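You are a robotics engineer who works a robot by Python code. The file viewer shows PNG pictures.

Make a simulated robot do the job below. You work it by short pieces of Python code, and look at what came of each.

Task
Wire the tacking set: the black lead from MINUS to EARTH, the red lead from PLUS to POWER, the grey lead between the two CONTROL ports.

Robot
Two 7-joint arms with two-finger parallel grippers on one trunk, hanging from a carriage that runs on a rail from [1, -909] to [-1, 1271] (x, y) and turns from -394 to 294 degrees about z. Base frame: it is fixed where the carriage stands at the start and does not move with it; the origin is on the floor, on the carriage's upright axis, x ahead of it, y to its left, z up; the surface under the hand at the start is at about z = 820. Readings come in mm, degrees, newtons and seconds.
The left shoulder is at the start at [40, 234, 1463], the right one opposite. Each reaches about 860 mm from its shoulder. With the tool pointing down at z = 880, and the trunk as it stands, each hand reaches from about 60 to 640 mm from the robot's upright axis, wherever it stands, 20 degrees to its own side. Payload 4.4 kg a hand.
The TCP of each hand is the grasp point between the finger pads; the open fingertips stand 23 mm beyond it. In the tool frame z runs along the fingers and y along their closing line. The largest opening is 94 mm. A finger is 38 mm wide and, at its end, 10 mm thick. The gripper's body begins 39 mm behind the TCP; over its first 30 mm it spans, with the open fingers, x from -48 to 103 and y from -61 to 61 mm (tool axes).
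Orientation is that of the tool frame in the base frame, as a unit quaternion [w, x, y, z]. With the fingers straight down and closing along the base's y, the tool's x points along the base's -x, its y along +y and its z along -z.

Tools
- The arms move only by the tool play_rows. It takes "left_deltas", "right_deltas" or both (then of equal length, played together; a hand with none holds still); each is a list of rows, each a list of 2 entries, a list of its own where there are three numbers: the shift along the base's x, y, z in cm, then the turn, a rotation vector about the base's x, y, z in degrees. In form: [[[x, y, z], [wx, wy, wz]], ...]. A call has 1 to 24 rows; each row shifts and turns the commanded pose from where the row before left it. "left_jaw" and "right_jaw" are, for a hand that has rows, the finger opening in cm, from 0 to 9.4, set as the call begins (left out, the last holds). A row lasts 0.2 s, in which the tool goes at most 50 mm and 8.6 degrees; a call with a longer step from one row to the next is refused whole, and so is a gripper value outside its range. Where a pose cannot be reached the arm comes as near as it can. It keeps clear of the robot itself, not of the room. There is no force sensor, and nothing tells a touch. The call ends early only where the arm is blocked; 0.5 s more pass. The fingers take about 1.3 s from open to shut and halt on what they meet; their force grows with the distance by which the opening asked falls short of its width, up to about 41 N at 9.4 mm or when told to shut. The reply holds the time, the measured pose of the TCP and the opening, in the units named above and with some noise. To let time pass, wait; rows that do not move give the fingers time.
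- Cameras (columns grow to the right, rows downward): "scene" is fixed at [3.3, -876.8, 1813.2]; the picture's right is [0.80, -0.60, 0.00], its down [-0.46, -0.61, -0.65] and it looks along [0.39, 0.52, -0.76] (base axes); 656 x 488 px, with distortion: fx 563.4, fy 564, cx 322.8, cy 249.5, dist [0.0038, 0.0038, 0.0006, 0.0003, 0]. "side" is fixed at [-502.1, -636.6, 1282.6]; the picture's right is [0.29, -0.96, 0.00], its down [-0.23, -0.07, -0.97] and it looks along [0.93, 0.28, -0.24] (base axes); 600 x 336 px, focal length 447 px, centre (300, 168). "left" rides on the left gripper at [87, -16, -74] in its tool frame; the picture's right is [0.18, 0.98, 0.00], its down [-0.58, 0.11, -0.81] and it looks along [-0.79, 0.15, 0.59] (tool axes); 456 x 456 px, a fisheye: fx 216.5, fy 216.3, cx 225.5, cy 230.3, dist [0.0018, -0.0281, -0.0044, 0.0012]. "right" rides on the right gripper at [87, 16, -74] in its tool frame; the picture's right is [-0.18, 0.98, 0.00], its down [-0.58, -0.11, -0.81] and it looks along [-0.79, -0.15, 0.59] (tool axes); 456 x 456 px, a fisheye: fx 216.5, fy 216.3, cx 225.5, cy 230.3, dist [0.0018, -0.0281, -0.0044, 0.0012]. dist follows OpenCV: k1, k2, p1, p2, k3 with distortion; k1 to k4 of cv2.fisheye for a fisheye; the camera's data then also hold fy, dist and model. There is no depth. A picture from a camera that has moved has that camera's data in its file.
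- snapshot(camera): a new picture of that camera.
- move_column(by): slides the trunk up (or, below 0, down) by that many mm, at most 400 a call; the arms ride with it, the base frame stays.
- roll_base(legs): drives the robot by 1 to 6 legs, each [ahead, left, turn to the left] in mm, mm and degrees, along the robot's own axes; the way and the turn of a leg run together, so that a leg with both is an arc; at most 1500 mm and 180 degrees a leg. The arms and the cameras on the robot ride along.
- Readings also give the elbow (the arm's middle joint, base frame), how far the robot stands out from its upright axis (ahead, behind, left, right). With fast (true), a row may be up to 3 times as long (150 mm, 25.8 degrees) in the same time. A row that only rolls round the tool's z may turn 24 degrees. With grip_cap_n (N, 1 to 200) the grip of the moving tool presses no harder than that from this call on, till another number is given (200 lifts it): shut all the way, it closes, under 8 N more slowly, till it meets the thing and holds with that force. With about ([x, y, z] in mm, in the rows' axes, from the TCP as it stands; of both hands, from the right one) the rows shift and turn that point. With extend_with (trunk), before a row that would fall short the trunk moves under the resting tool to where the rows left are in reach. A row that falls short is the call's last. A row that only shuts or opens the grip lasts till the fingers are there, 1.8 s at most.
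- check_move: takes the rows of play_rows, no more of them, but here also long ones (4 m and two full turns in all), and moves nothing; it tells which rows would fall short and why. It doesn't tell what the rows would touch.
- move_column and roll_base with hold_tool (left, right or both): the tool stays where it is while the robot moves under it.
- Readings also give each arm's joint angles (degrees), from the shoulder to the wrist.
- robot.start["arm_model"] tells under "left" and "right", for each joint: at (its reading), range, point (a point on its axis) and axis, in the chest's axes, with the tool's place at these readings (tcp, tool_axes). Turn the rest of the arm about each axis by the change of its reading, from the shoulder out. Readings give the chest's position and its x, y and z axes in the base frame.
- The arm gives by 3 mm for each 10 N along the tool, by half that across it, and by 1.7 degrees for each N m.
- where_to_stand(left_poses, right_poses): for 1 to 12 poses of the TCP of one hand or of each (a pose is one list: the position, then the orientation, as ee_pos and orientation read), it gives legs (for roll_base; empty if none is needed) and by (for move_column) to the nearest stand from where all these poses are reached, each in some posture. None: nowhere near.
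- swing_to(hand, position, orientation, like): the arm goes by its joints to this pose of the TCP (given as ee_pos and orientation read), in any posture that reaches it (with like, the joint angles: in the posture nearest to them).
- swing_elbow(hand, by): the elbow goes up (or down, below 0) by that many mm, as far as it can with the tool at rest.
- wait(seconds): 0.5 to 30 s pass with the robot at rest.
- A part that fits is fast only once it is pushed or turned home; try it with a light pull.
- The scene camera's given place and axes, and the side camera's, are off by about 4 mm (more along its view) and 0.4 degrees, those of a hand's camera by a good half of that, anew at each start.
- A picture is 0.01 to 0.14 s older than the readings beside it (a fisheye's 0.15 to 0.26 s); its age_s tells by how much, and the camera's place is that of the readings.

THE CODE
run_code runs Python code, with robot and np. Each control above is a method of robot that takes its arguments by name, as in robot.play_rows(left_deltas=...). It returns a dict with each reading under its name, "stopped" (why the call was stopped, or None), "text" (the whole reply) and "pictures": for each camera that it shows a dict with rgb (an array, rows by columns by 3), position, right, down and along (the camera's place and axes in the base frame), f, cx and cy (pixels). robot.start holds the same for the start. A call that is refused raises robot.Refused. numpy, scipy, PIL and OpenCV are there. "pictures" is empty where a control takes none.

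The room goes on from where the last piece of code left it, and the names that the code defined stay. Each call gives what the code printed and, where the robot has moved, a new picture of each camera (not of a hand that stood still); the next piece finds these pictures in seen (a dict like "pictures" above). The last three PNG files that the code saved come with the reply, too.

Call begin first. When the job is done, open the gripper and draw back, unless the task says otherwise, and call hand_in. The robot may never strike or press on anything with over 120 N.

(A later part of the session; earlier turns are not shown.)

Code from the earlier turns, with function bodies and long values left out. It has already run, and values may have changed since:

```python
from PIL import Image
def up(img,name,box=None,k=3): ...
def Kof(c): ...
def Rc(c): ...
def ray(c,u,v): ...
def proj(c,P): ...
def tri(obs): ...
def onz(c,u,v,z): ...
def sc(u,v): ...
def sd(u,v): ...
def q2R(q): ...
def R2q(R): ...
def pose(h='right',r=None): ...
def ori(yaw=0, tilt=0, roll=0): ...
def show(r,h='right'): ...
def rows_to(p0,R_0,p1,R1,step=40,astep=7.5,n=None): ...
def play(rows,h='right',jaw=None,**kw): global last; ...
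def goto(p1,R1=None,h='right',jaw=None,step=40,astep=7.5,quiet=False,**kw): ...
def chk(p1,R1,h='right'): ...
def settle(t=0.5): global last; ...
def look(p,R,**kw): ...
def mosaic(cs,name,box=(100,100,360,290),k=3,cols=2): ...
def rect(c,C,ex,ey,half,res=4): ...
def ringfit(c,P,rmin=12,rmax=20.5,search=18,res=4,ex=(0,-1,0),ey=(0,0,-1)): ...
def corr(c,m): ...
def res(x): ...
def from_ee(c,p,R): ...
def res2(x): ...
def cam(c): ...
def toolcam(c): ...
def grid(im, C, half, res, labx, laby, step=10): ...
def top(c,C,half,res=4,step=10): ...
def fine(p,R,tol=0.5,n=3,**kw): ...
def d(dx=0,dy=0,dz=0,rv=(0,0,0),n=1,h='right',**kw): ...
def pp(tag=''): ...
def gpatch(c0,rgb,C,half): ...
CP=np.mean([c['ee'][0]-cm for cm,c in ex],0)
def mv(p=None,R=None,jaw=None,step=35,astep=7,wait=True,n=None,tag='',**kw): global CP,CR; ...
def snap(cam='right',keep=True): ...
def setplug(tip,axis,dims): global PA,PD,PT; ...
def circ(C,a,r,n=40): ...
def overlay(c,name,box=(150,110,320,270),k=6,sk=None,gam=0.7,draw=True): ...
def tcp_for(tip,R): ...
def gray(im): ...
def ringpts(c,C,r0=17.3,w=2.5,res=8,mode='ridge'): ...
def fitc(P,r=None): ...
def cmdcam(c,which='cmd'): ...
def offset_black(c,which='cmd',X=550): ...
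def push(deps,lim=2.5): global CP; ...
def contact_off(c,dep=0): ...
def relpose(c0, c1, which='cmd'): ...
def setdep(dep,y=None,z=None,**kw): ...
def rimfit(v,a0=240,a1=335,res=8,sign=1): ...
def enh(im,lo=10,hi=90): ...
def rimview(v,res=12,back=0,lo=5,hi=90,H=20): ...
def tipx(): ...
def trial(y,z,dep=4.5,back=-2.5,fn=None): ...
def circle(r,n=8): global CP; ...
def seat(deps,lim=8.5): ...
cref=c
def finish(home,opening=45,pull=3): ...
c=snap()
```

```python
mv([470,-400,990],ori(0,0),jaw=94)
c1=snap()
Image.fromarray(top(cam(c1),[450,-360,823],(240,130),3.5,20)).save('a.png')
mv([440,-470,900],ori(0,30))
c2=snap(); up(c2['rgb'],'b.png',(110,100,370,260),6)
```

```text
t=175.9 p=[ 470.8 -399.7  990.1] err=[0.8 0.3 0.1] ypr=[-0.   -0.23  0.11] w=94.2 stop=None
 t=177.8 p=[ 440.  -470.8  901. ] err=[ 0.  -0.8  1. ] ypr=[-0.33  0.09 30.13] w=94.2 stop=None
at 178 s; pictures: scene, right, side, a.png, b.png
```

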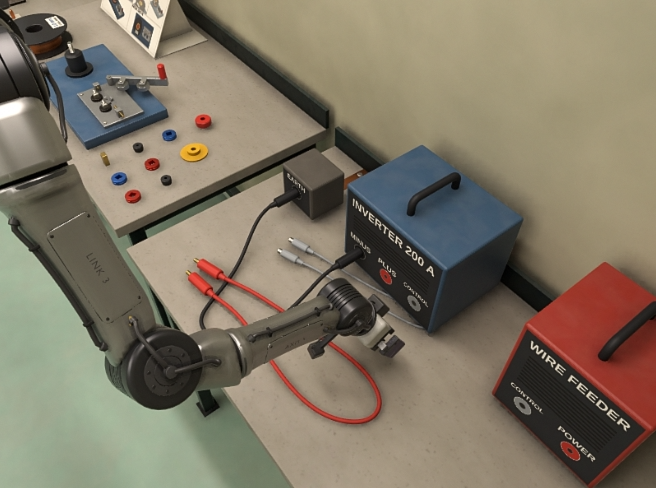

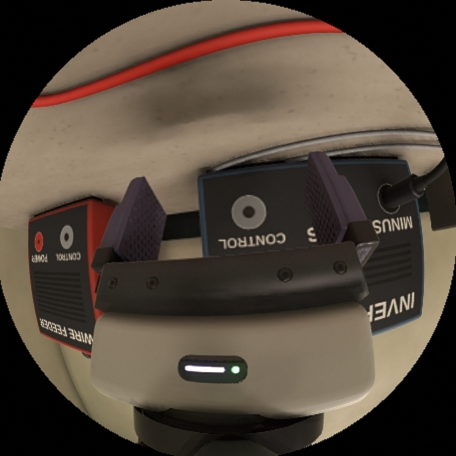

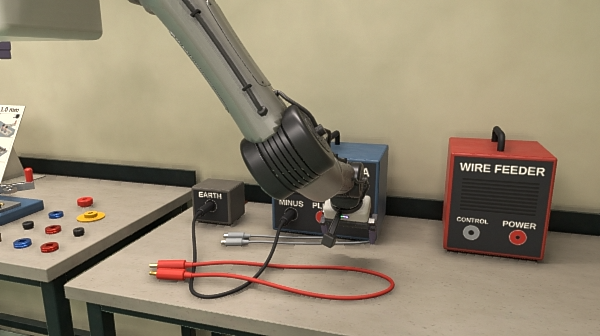

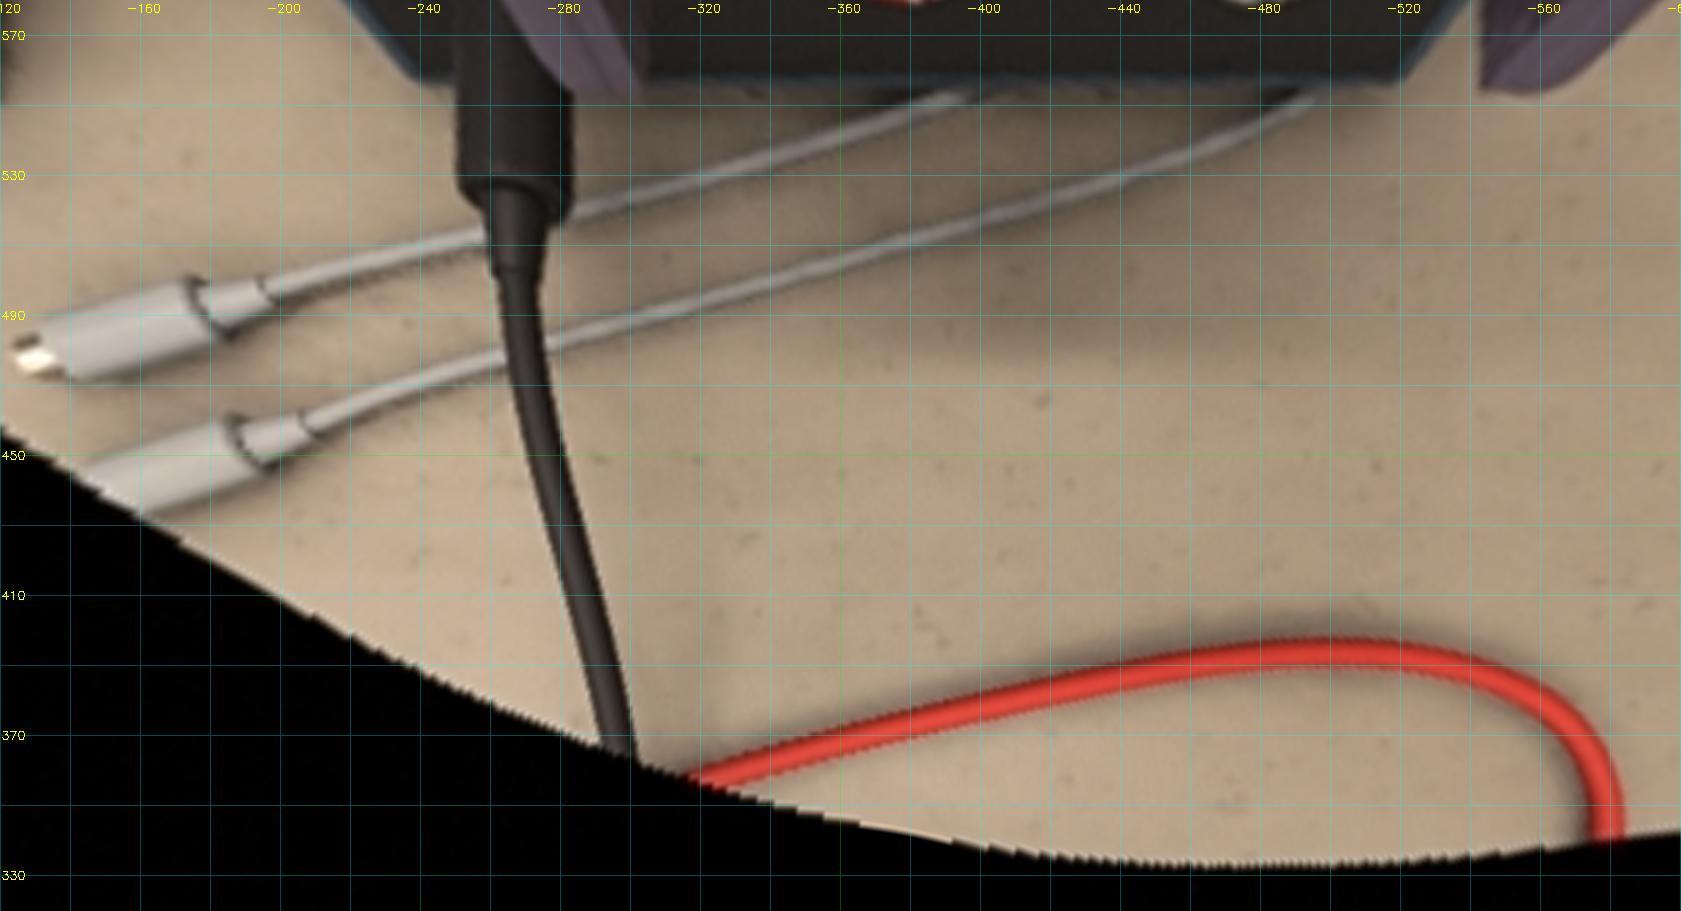

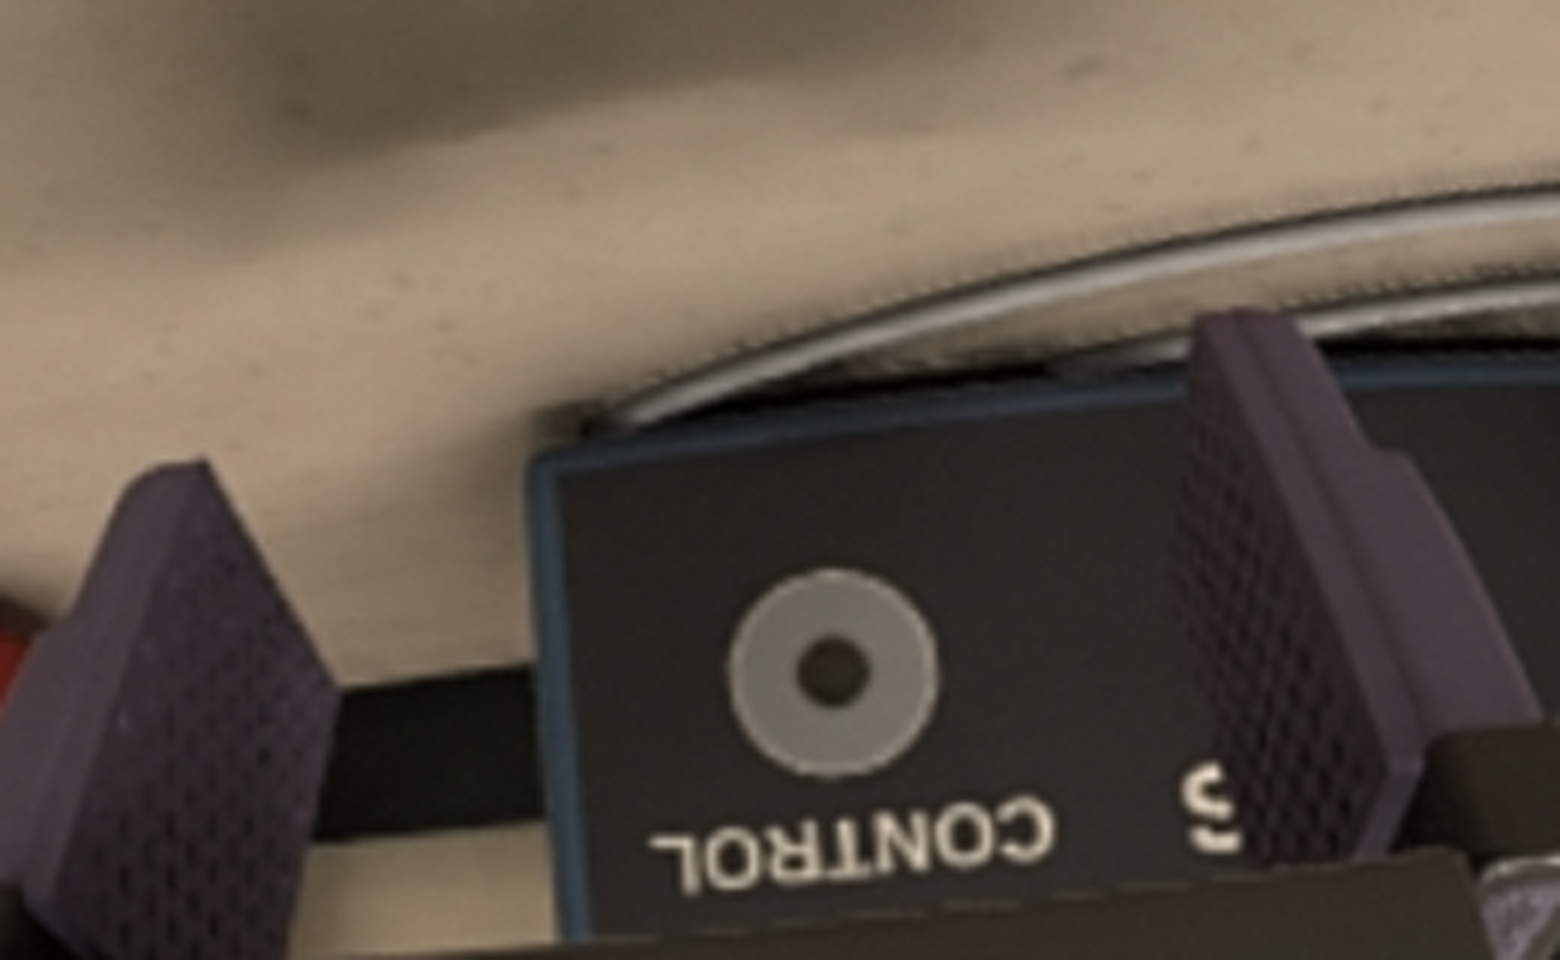

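```python
mv([440,-440,960],ori(0,10),wait=False)
mv([430,-250,970],ori(70,-8),wait=False,jaw=74)
mv([465.5,-173,920],ori(107,-8))
c=snap(); Image.fromarray(top(cam(c),[465,-190,828.5],(70,50),6)).save('a.png')
```

```text
t=178.8 p=[ 440.6 -440.4  960.5] err=[ 0.6 -0.4  0.5] ypr=[-0.45  0.15 10.1 ] w=94.2 stop=None
 t=181.5 p=[ 429.8 -250.1  970.6] err=[-0.2 -0.1  0.6] ypr=[69.84 -0.11 -8.05] w=73.9 stop=None
 t=183.7 p=[ 466.1 -172.7  921.7] err=[0.6 0.3 1.7] ypr=[107.03   0.12  -7.94] w=73.9 stop=None
at 184 s; pictures: scene, right, side, a.png
```

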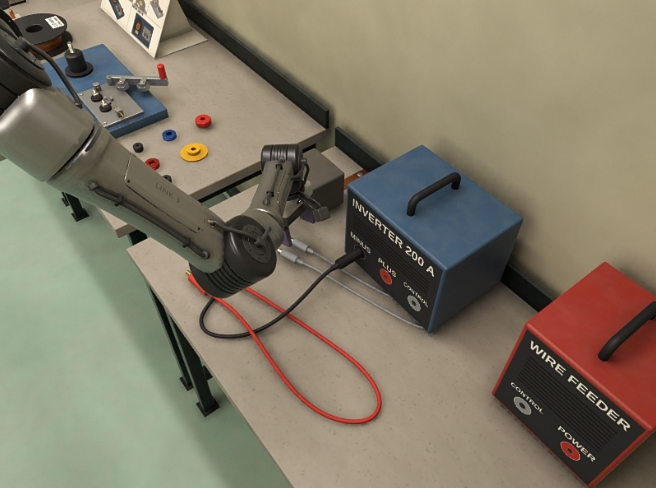

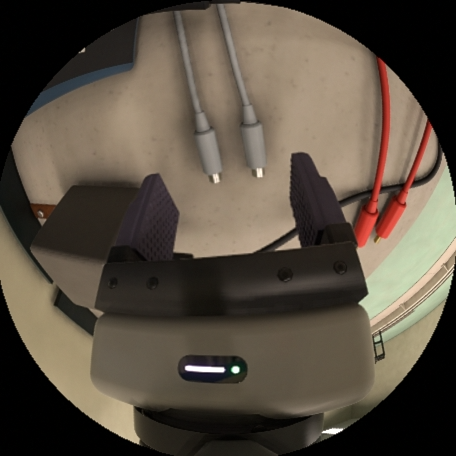

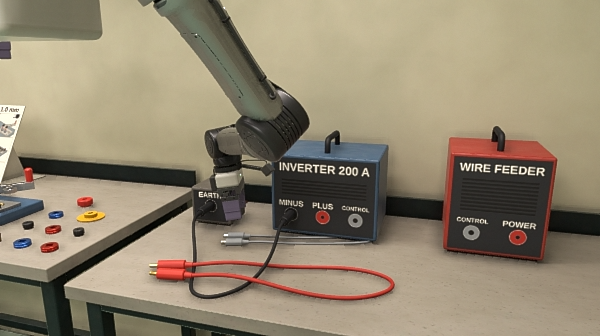

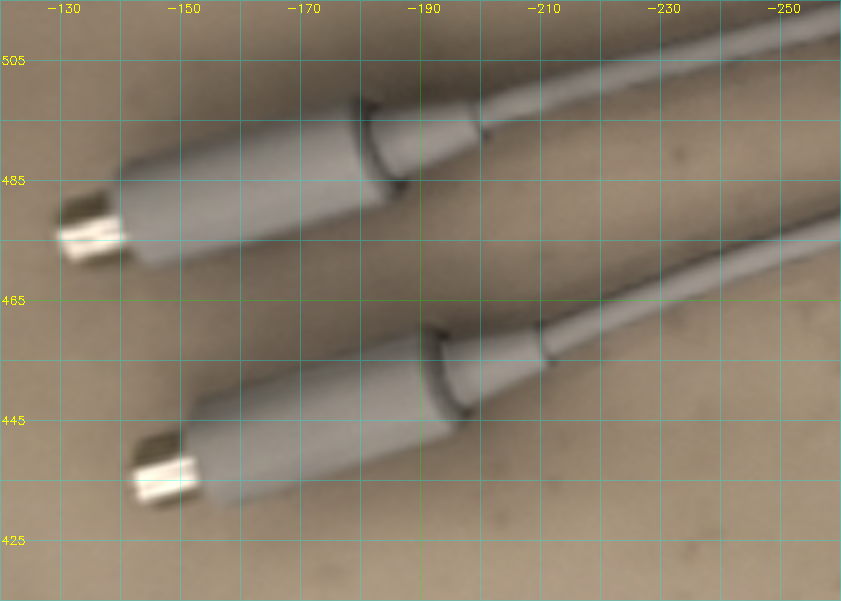

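```python
mv([465,-170,865],step=20,wait=False); mv([465,-170,846.8],step=8)
mv(jaw=0,grip_cap_n=15); settle(1); pp()
c=snap(); up(c['rgb'],'a.png',(100,0,360,270),4)
mv([445,-148,849],step=6)
```

```text
t=184.7 p=[ 464.8 -170.5  865.9] err=[-0.2 -0.5  0.9] ypr=[107.03   0.12  -7.94] w=73.9 stop=None
 t=186.2 p=[ 466.4 -170.4  847.5] err=[ 1.4 -0.4  0.7] ypr=[107.04   0.03  -7.87] w=73.9 stop=None
 t=191.9 p=[ 466.2 -170.7  847.6] err=[ 1.2 -0.7  0.8] ypr=[107.03   0.12  -7.94] w=36.3 stop=None
 193.2 [ 466.2 -170.7  847.6] [107.03   0.12  -7.94] 36.3 [-0.4, 0.5, 1464.6] None
 t=196.0 p=[ 448.2 -161.   849. ] err=[  3.2 -13.    0. ] ypr=[106.4    0.03  -9.34] w=36.3 stop=None
at 196 s; pictures: scene, right, side, a.png
```

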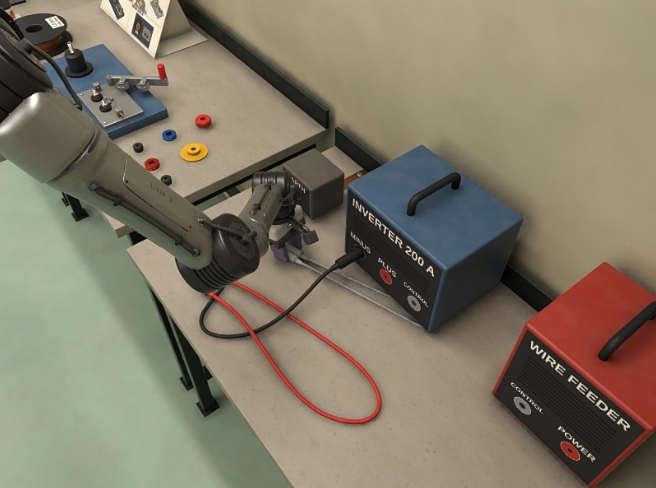

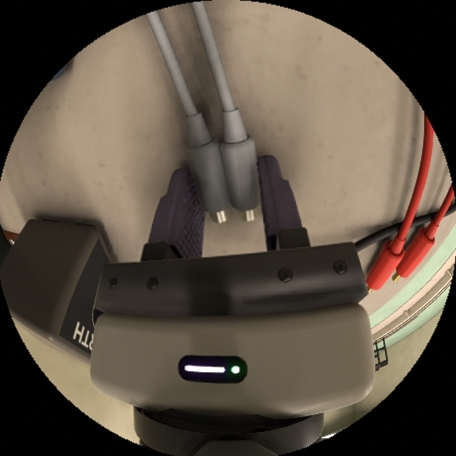

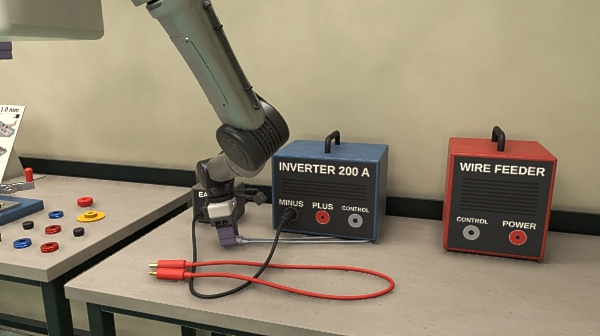

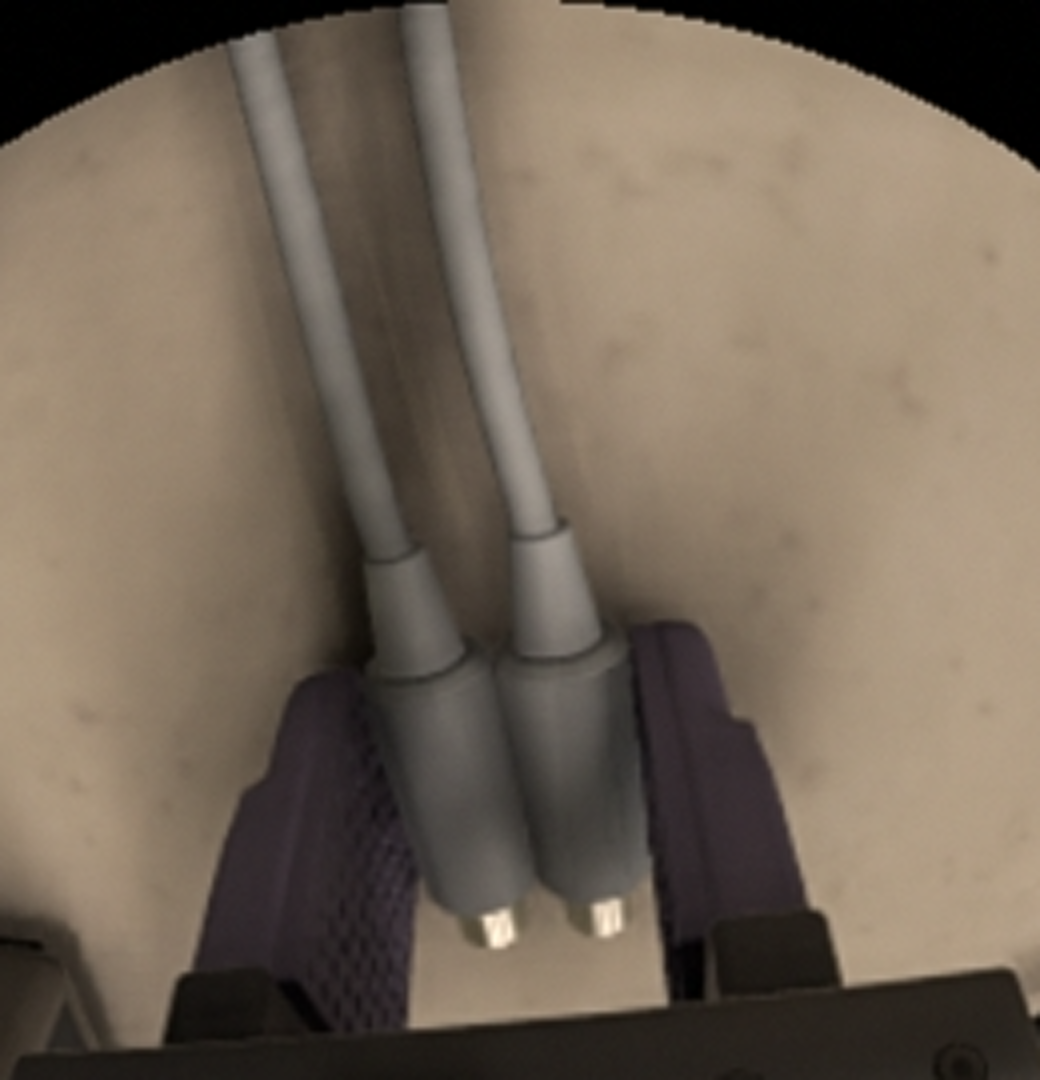

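```python
ct=snap(); sct=snap('scene'); sdt=snap('side')
mv([449,-163,849],step=6)
c=snap(); sc_=snap('scene'); sd_c=snap('side')
mosaic([sct,sc_],'a.png',(260,220,460,345),4.5)
mosaic([sdt,sd_c],'b.png',(200,200,400,265),8,1)
mosaic([ct,c],'c.png',(100,0,360,270),3)
```

```text
t=200.2 p=[ 449.  -163.1  851.1] err=[ 0.  -0.1  2.1] ypr=[106.81  -0.37  -8.  ] w=36.3 stop=None
at 201 s; pictures: scene, side, a.png, b.png, c.png
```

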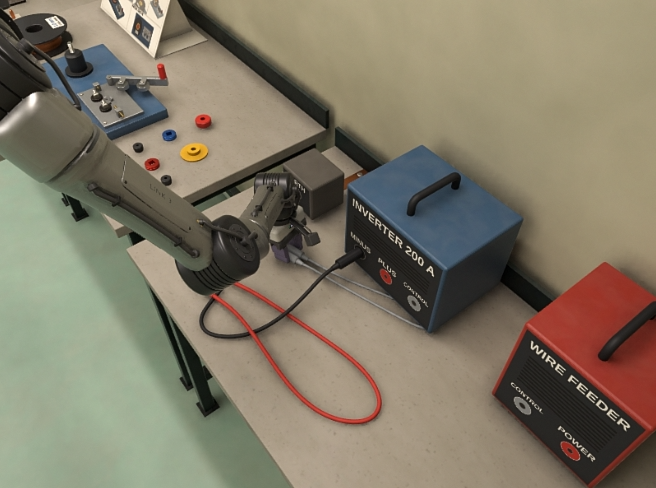

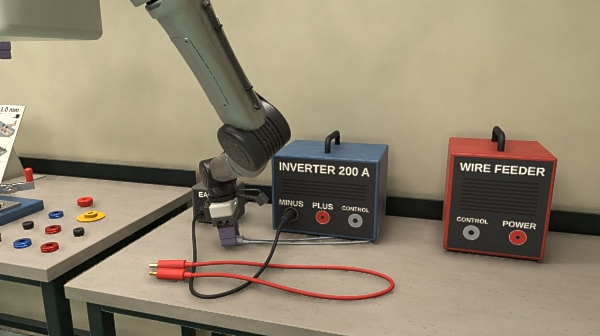

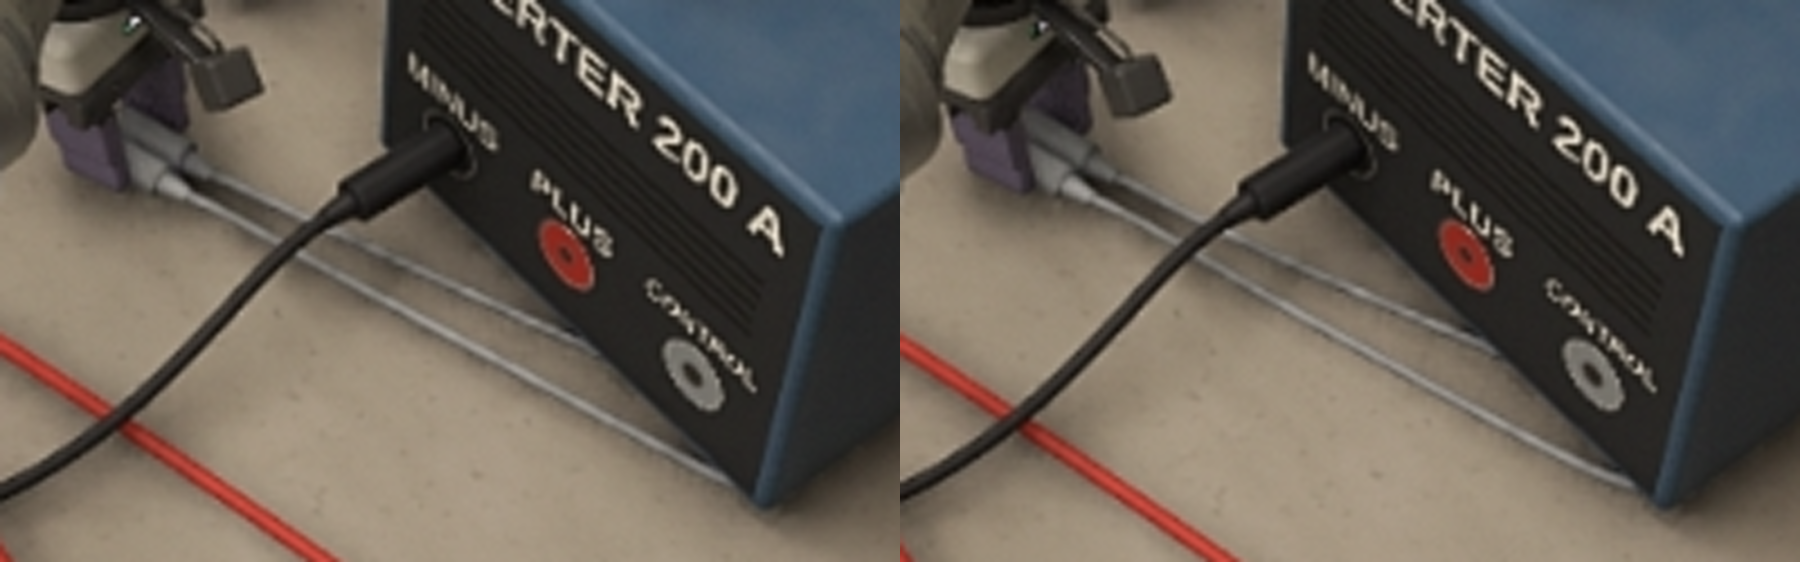

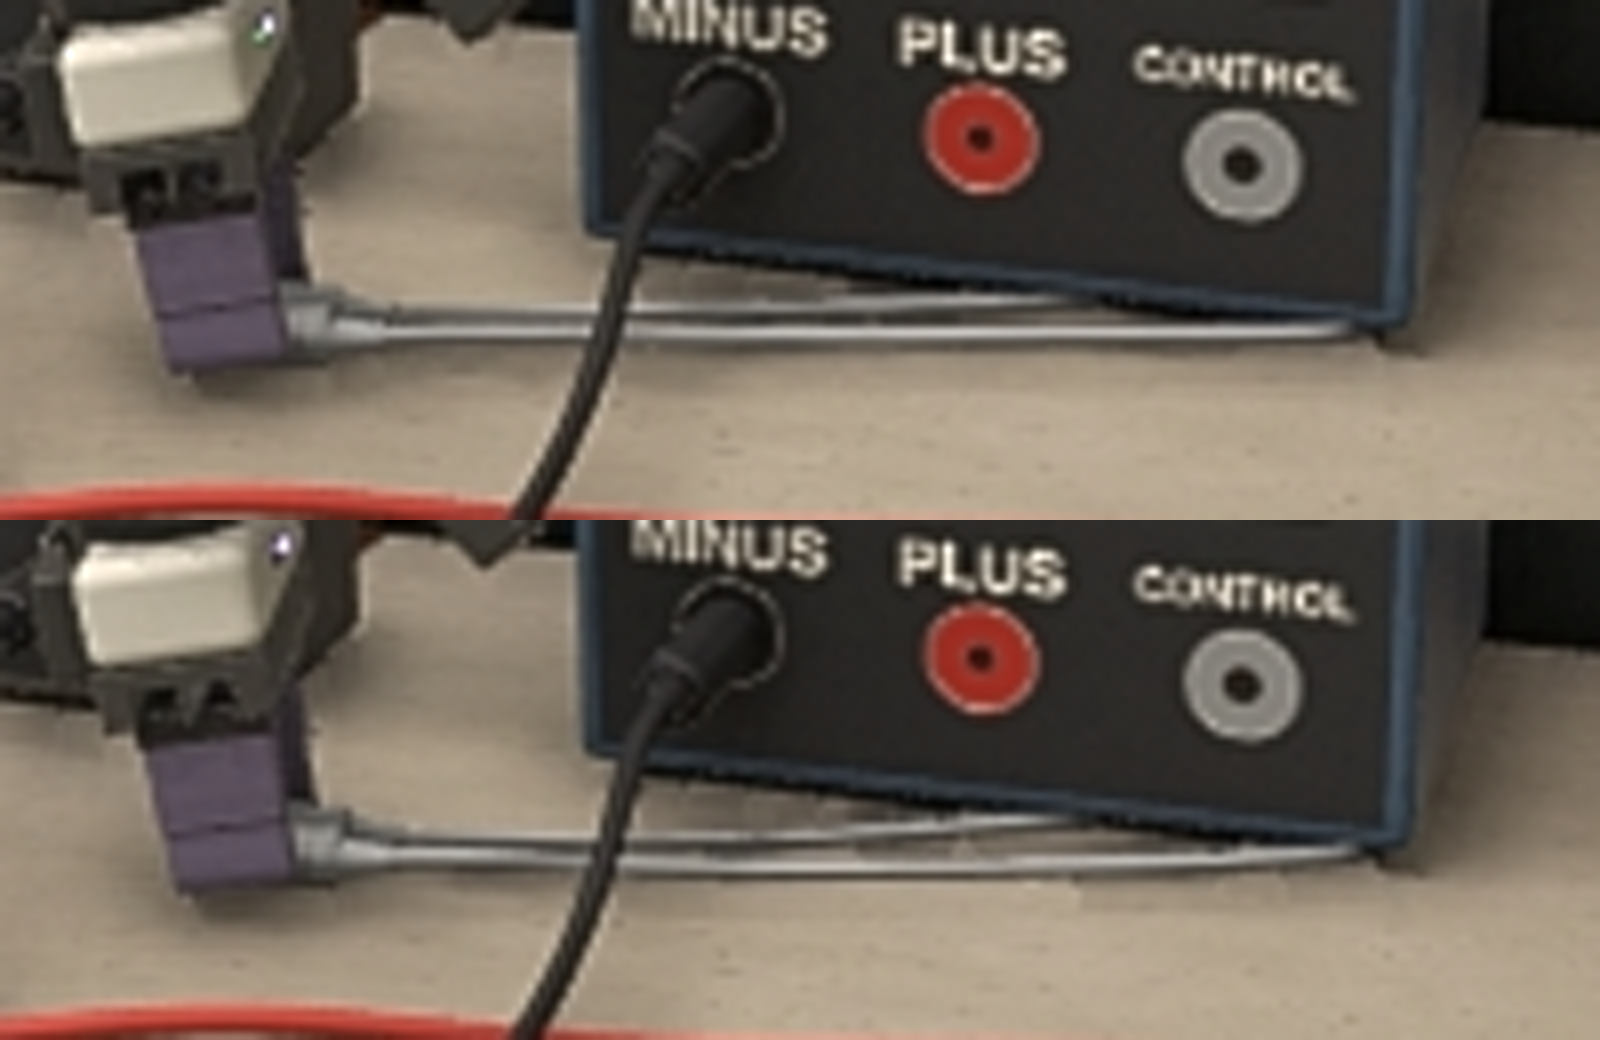

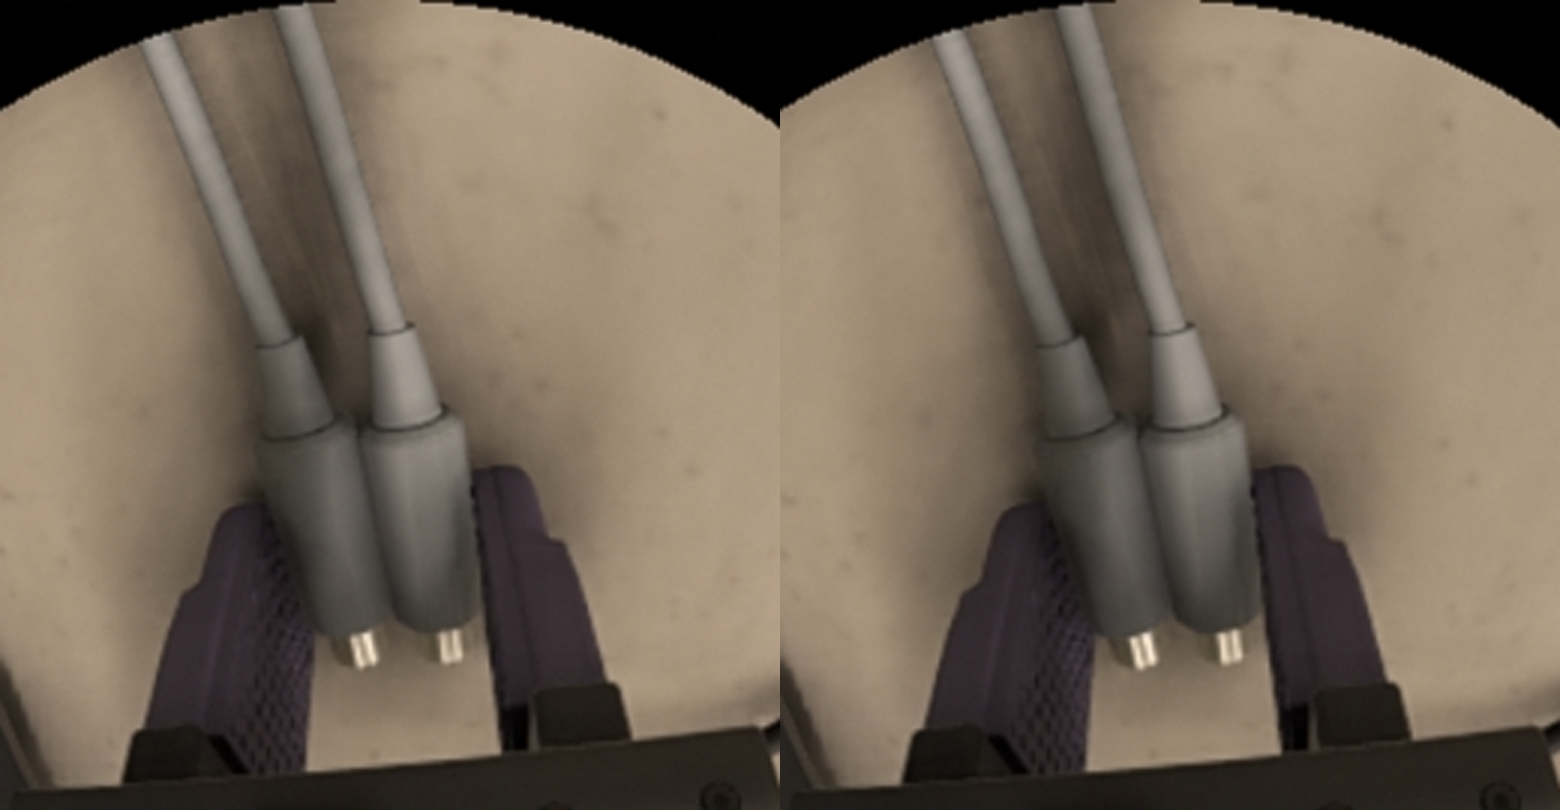

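```python
mv([425,-205,851],ori(90,-8),step=10)
s1=snap('scene')
mv([420,-245,851],ori(80,-8),step=8)
c=snap(); s2_=snap('scene'); sd_c=snap('side')
mosaic([s1,s2_],'a.png',(260,220,460,345),4.5)
up(sd_c['rgb'],'b.png',(200,180,400,275),7)
```

```text
t=205.6 p=[ 425.3 -204.5  851.1] err=[0.3 0.5 0.1] ypr=[90.08  0.09 -8.03] w=36.3 stop=None
 t=208.3 p=[ 419.1 -245.5  850.9] err=[-0.9 -0.5 -0.1] ypr=[79.83 -0.04 -7.81] w=36.3 stop=None
at 209 s; pictures: scene, right, side, a.png, b.png
```

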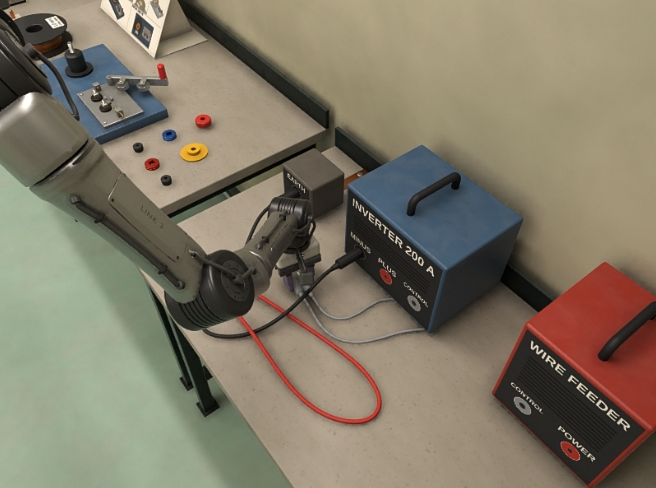

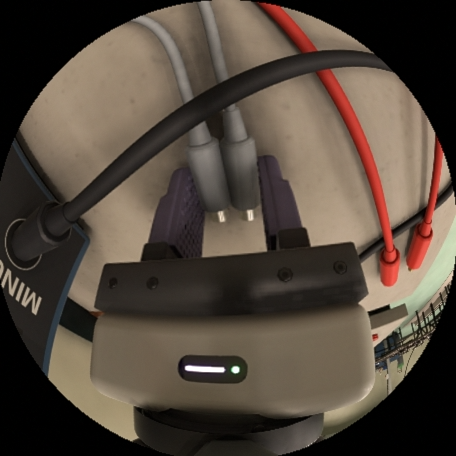

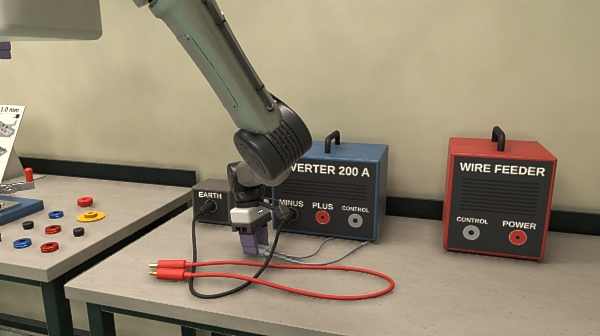

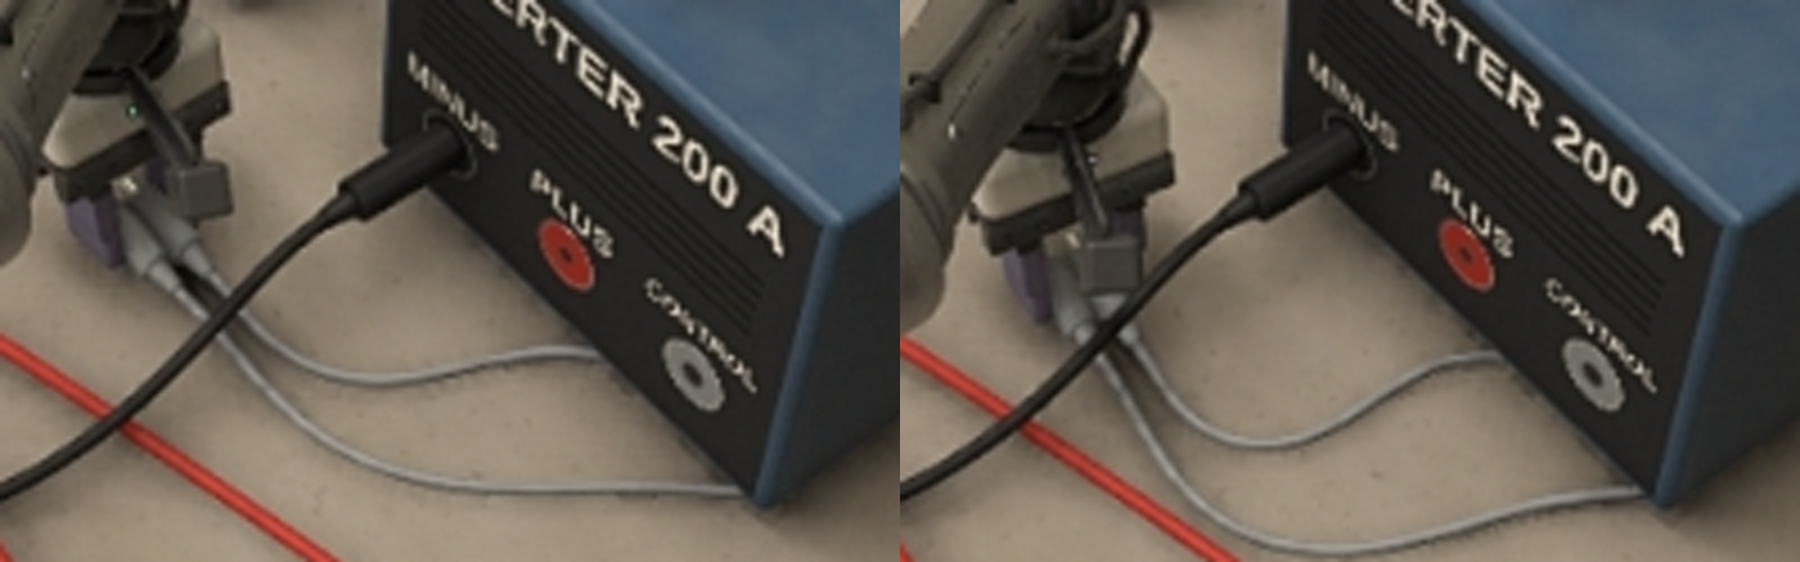

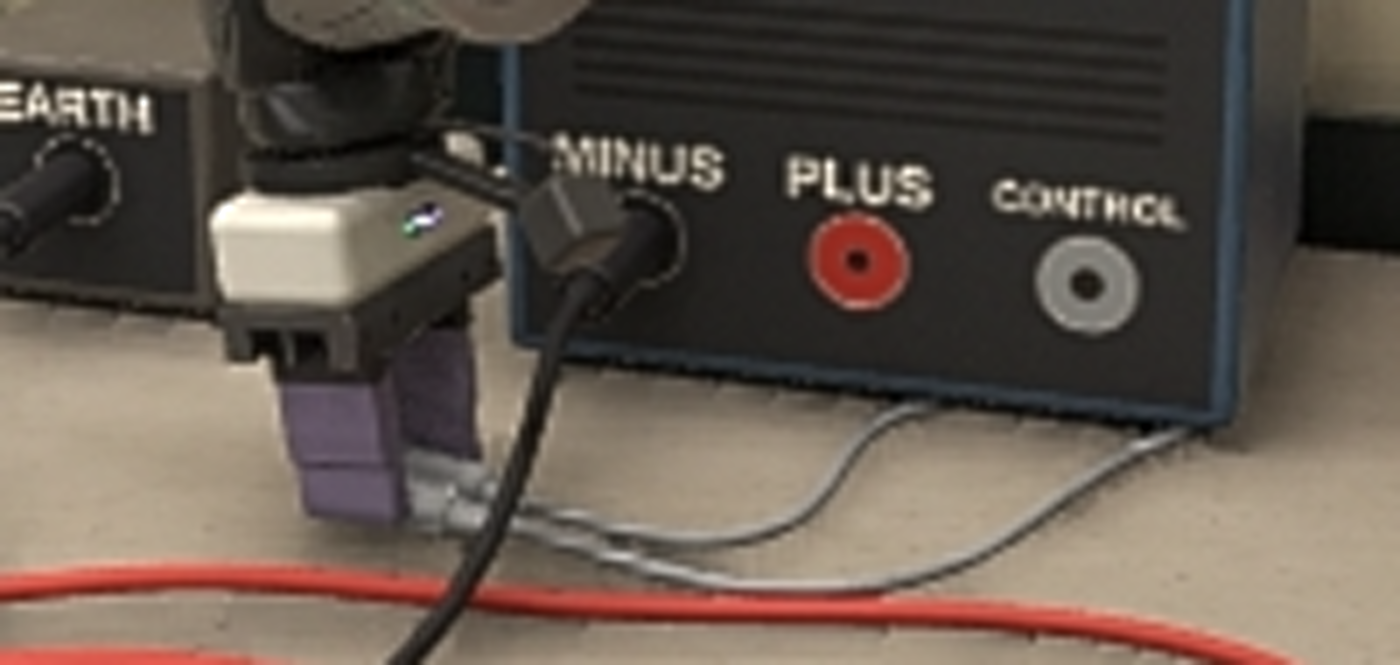

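```python
mv([422,-258,849],ori(84,-8),step=6)
mv([422,-258,846.8],step=6)
mv(jaw=52,grip_cap_n=200); settle(0.5)
mv([422,-250,930],step=20)
mv([440,-370,950],ori(90,0))
c=snap(); Image.fromarray(top(cam(c),[450,-400,822.5],(150,110),5,10)).save('a.png')
```

```text
t=212.3 p=[ 422.4 -256.5  850.6] err=[0.4 1.5 1.6] ypr=[83.58  0.05 -7.8 ] w=36.3 stop=None
 t=213.6 p=[ 422.2 -259.6  847.4] err=[ 0.2 -1.6  0.6] ypr=[83.57  0.14 -7.72] w=36.3 stop=None
 t=215.2 p=[ 422.  -257.4  847.1] err=[0.  0.6 0.3] ypr=[83.75 -0.02 -7.88] w=52.5 stop=None
 t=217.9 p=[ 422.1 -251.7  929.7] err=[ 0.1 -1.7 -0.3] ypr=[83.75 -0.02 -7.88] w=52.3 stop=None
 t=219.8 p=[ 439.9 -369.4  950.4] err=[-0.1  0.6  0.4] ypr=[89.84  0.   -0.  ] w=52.3 stop=None
at 220 s; pictures: scene, right, side, a.png
```

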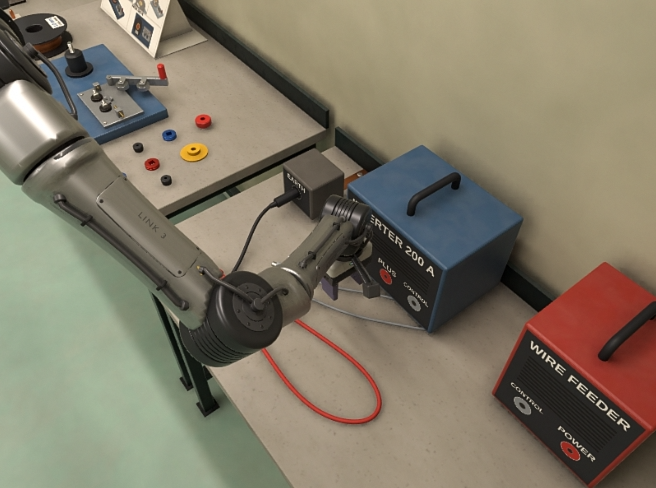

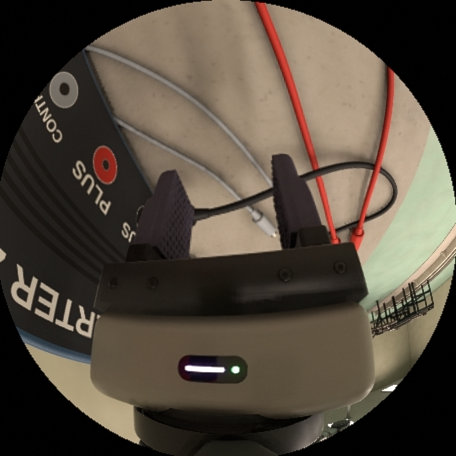

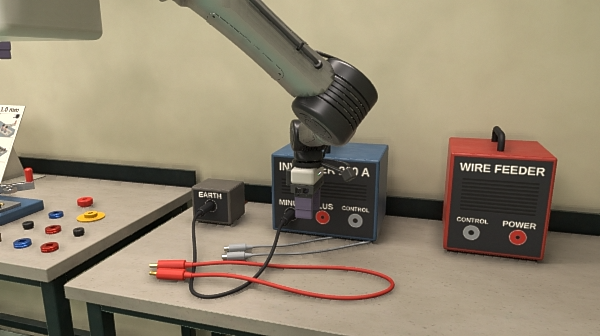

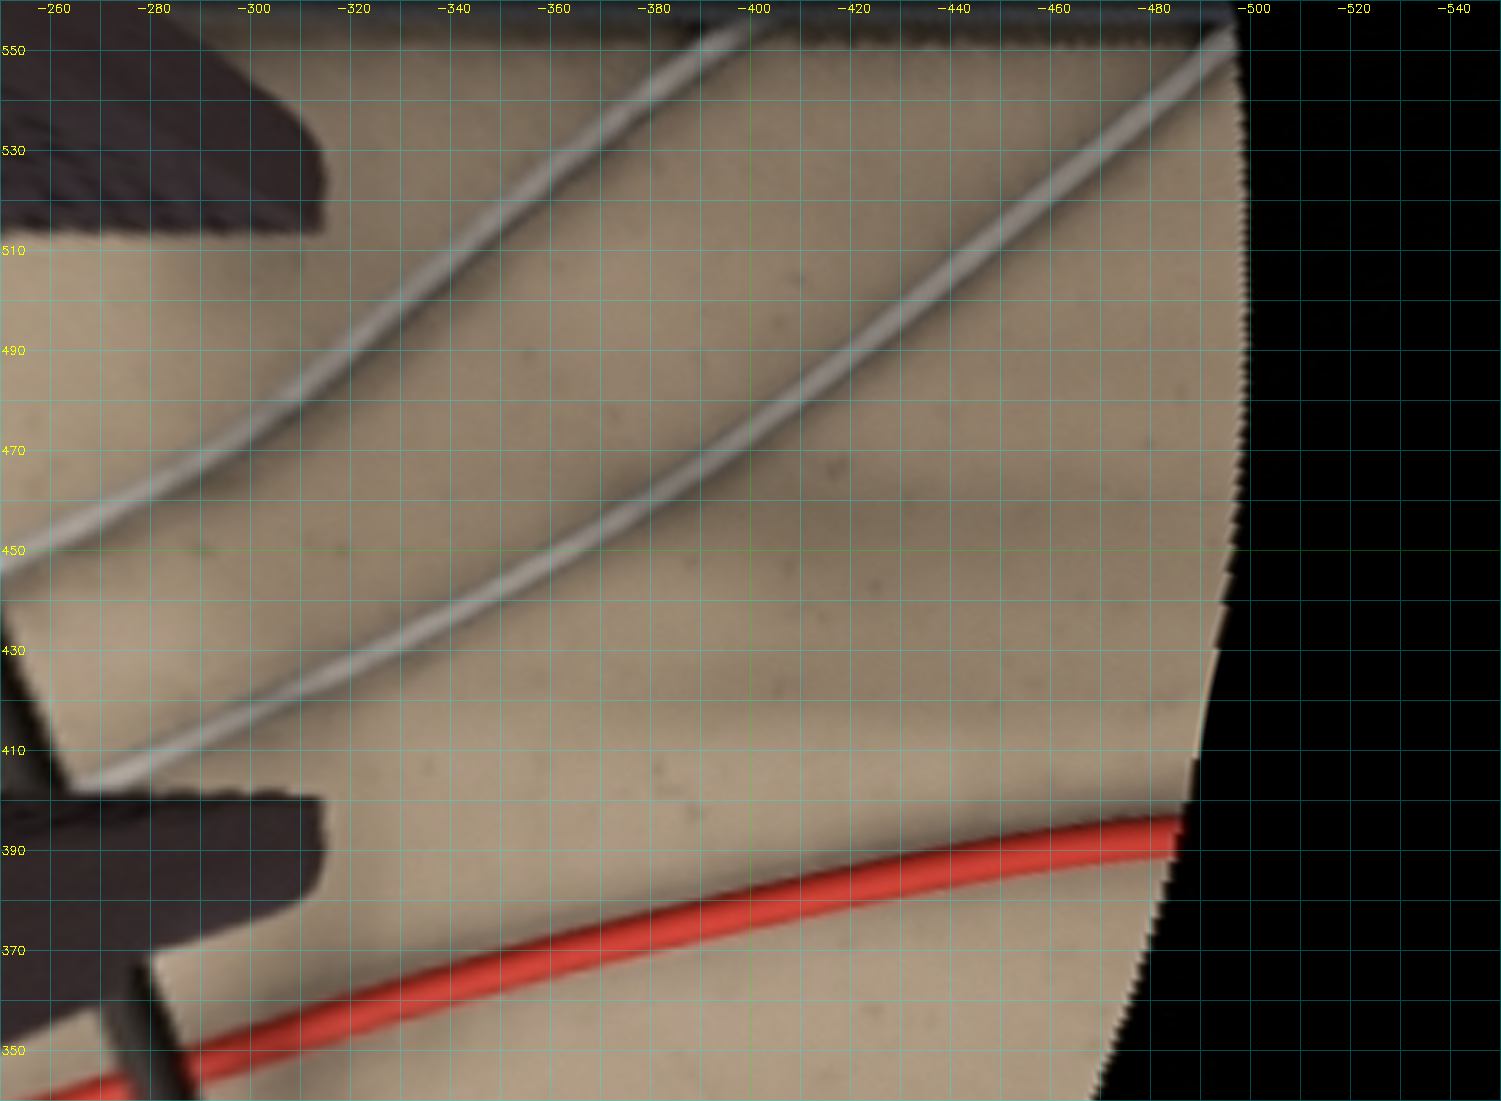

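```python
mv([400,-190,950],ori(100,0),jaw=70)
c=snap(); Image.fromarray(top(cam(c),[390,-230,828.5],(110,100),5,10)).save('a.png')
```

```text
t=225.1 p=[ 398.4 -190.2  950.9] err=[-1.6 -0.2  0.9] ypr=[99.82  0.25 -0.06] w=70.5 stop=None
at 225 s; pictures: scene, right, side, a.png
```

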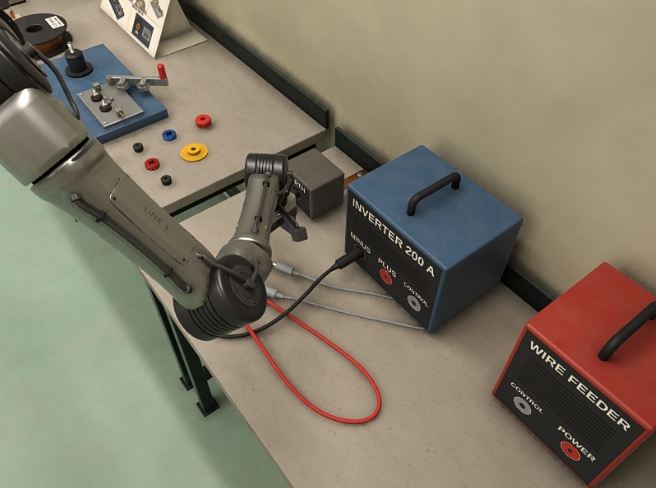

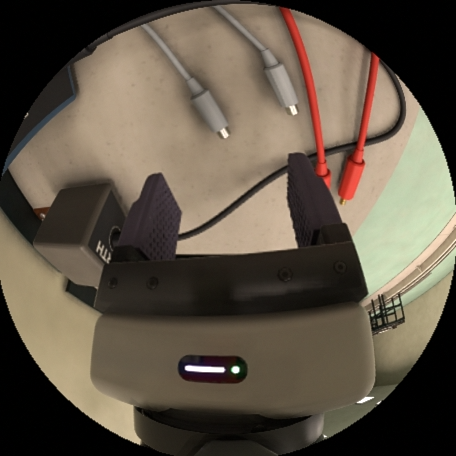

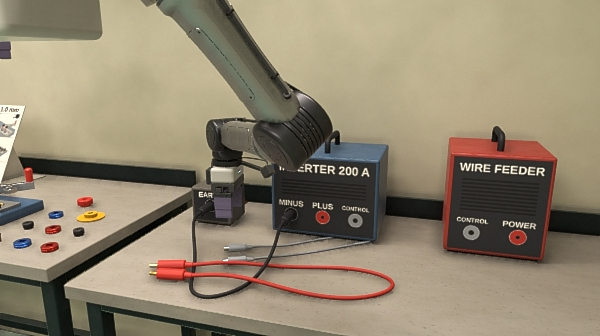

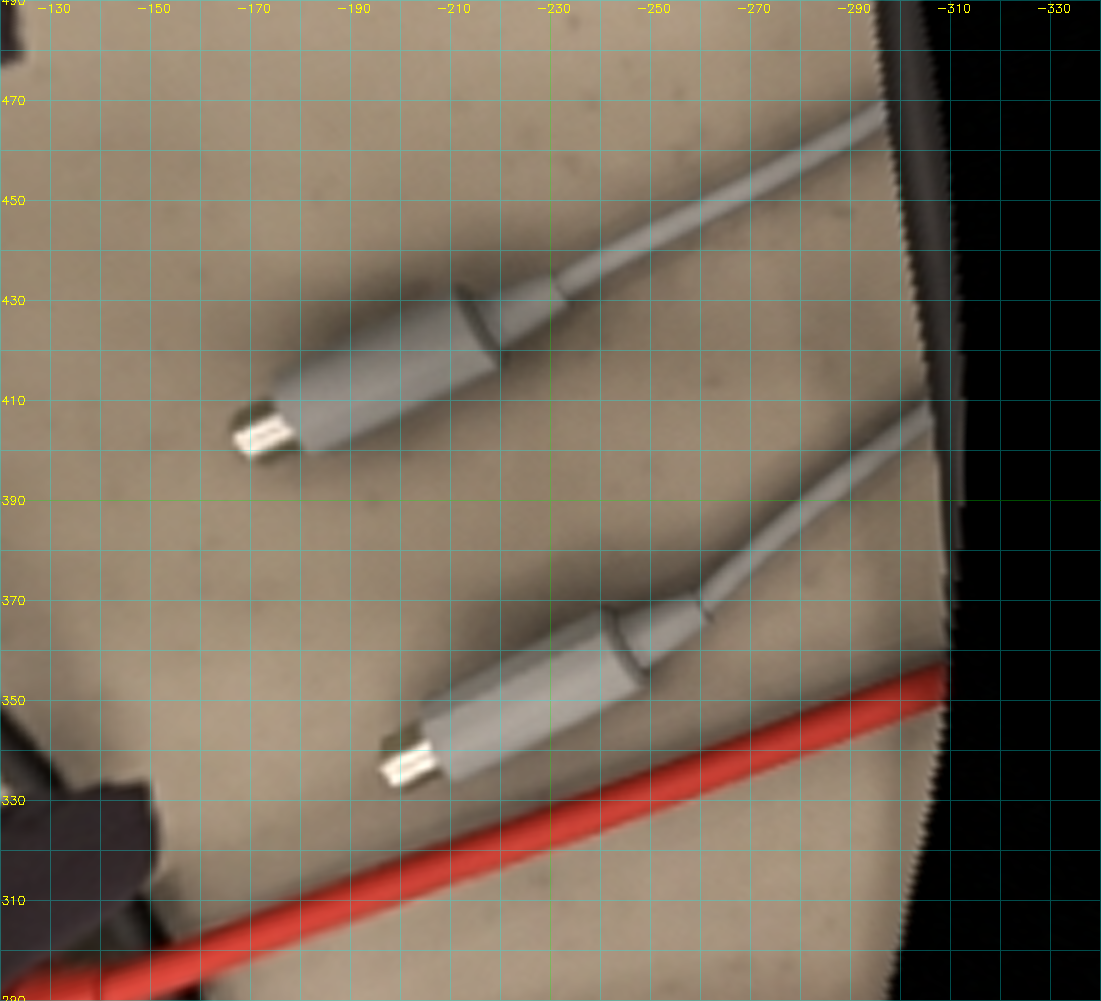

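```python
mv([416,-199,900],ori(116,-5),jaw=40)
c=snap(); Image.fromarray(top(cam(c),[400,-215,828.5],(70,60),5,10)).save('c.png')
mv([416,-199,846],step=12)
mv(jaw=0,grip_cap_n=22); settle(0.7); pp()
c=snap(); up(c['rgb'],'a.png',(100,0,360,270),3)
mv([416,-203,868],step=10)
A1=np.array([555,-402.])
def arc(ang,r,z,A): return [A[0]+r*np.cos(np.radians(ang)),A[1]+r*np.sin(np.radians(ang)),z]
mv(arc(142,238,868,A1),ori(142,-5),step=12)
sc_=snap('scene'); up(sc_['rgb'],'b.png',(240,220,460,355),6)
```

```text
t=229.8 p=[ 415.1 -199.1  900.6] err=[-0.9 -0.1  0.6] ypr=[115.93  -0.01  -4.99] w=40.4 stop=None
 t=232.5 p=[ 416.5 -198.2  845.2] err=[ 0.5  0.8 -0.8] ypr=[115.93  -0.01  -4.99] w=40.4 stop=None
 t=234.9 p=[ 416.6 -198.3  845.2] err=[ 0.6  0.7 -0.8] ypr=[116.03  -0.01  -5.  ] w=17.6 stop=None
 235.8 [ 416.6 -198.3  845.2] [116.03  -0.01  -5.  ] 17.6 [-0.4, -0.5, 1462.7] None
 t=237.8 p=[ 415.4 -203.2  867.6] err=[-0.6 -0.2 -0.4] ypr=[115.93  -0.01  -4.99] w=17.6 stop=None
 t=240.3 p=[ 365.4 -255.2  868.2] err=[-2.05  0.27  0.2 ] ypr=[141.69  -0.13  -4.93] w=17.6 stop=None
at 241 s; pictures: scene, right, side, c.png, a.png, b.png
```

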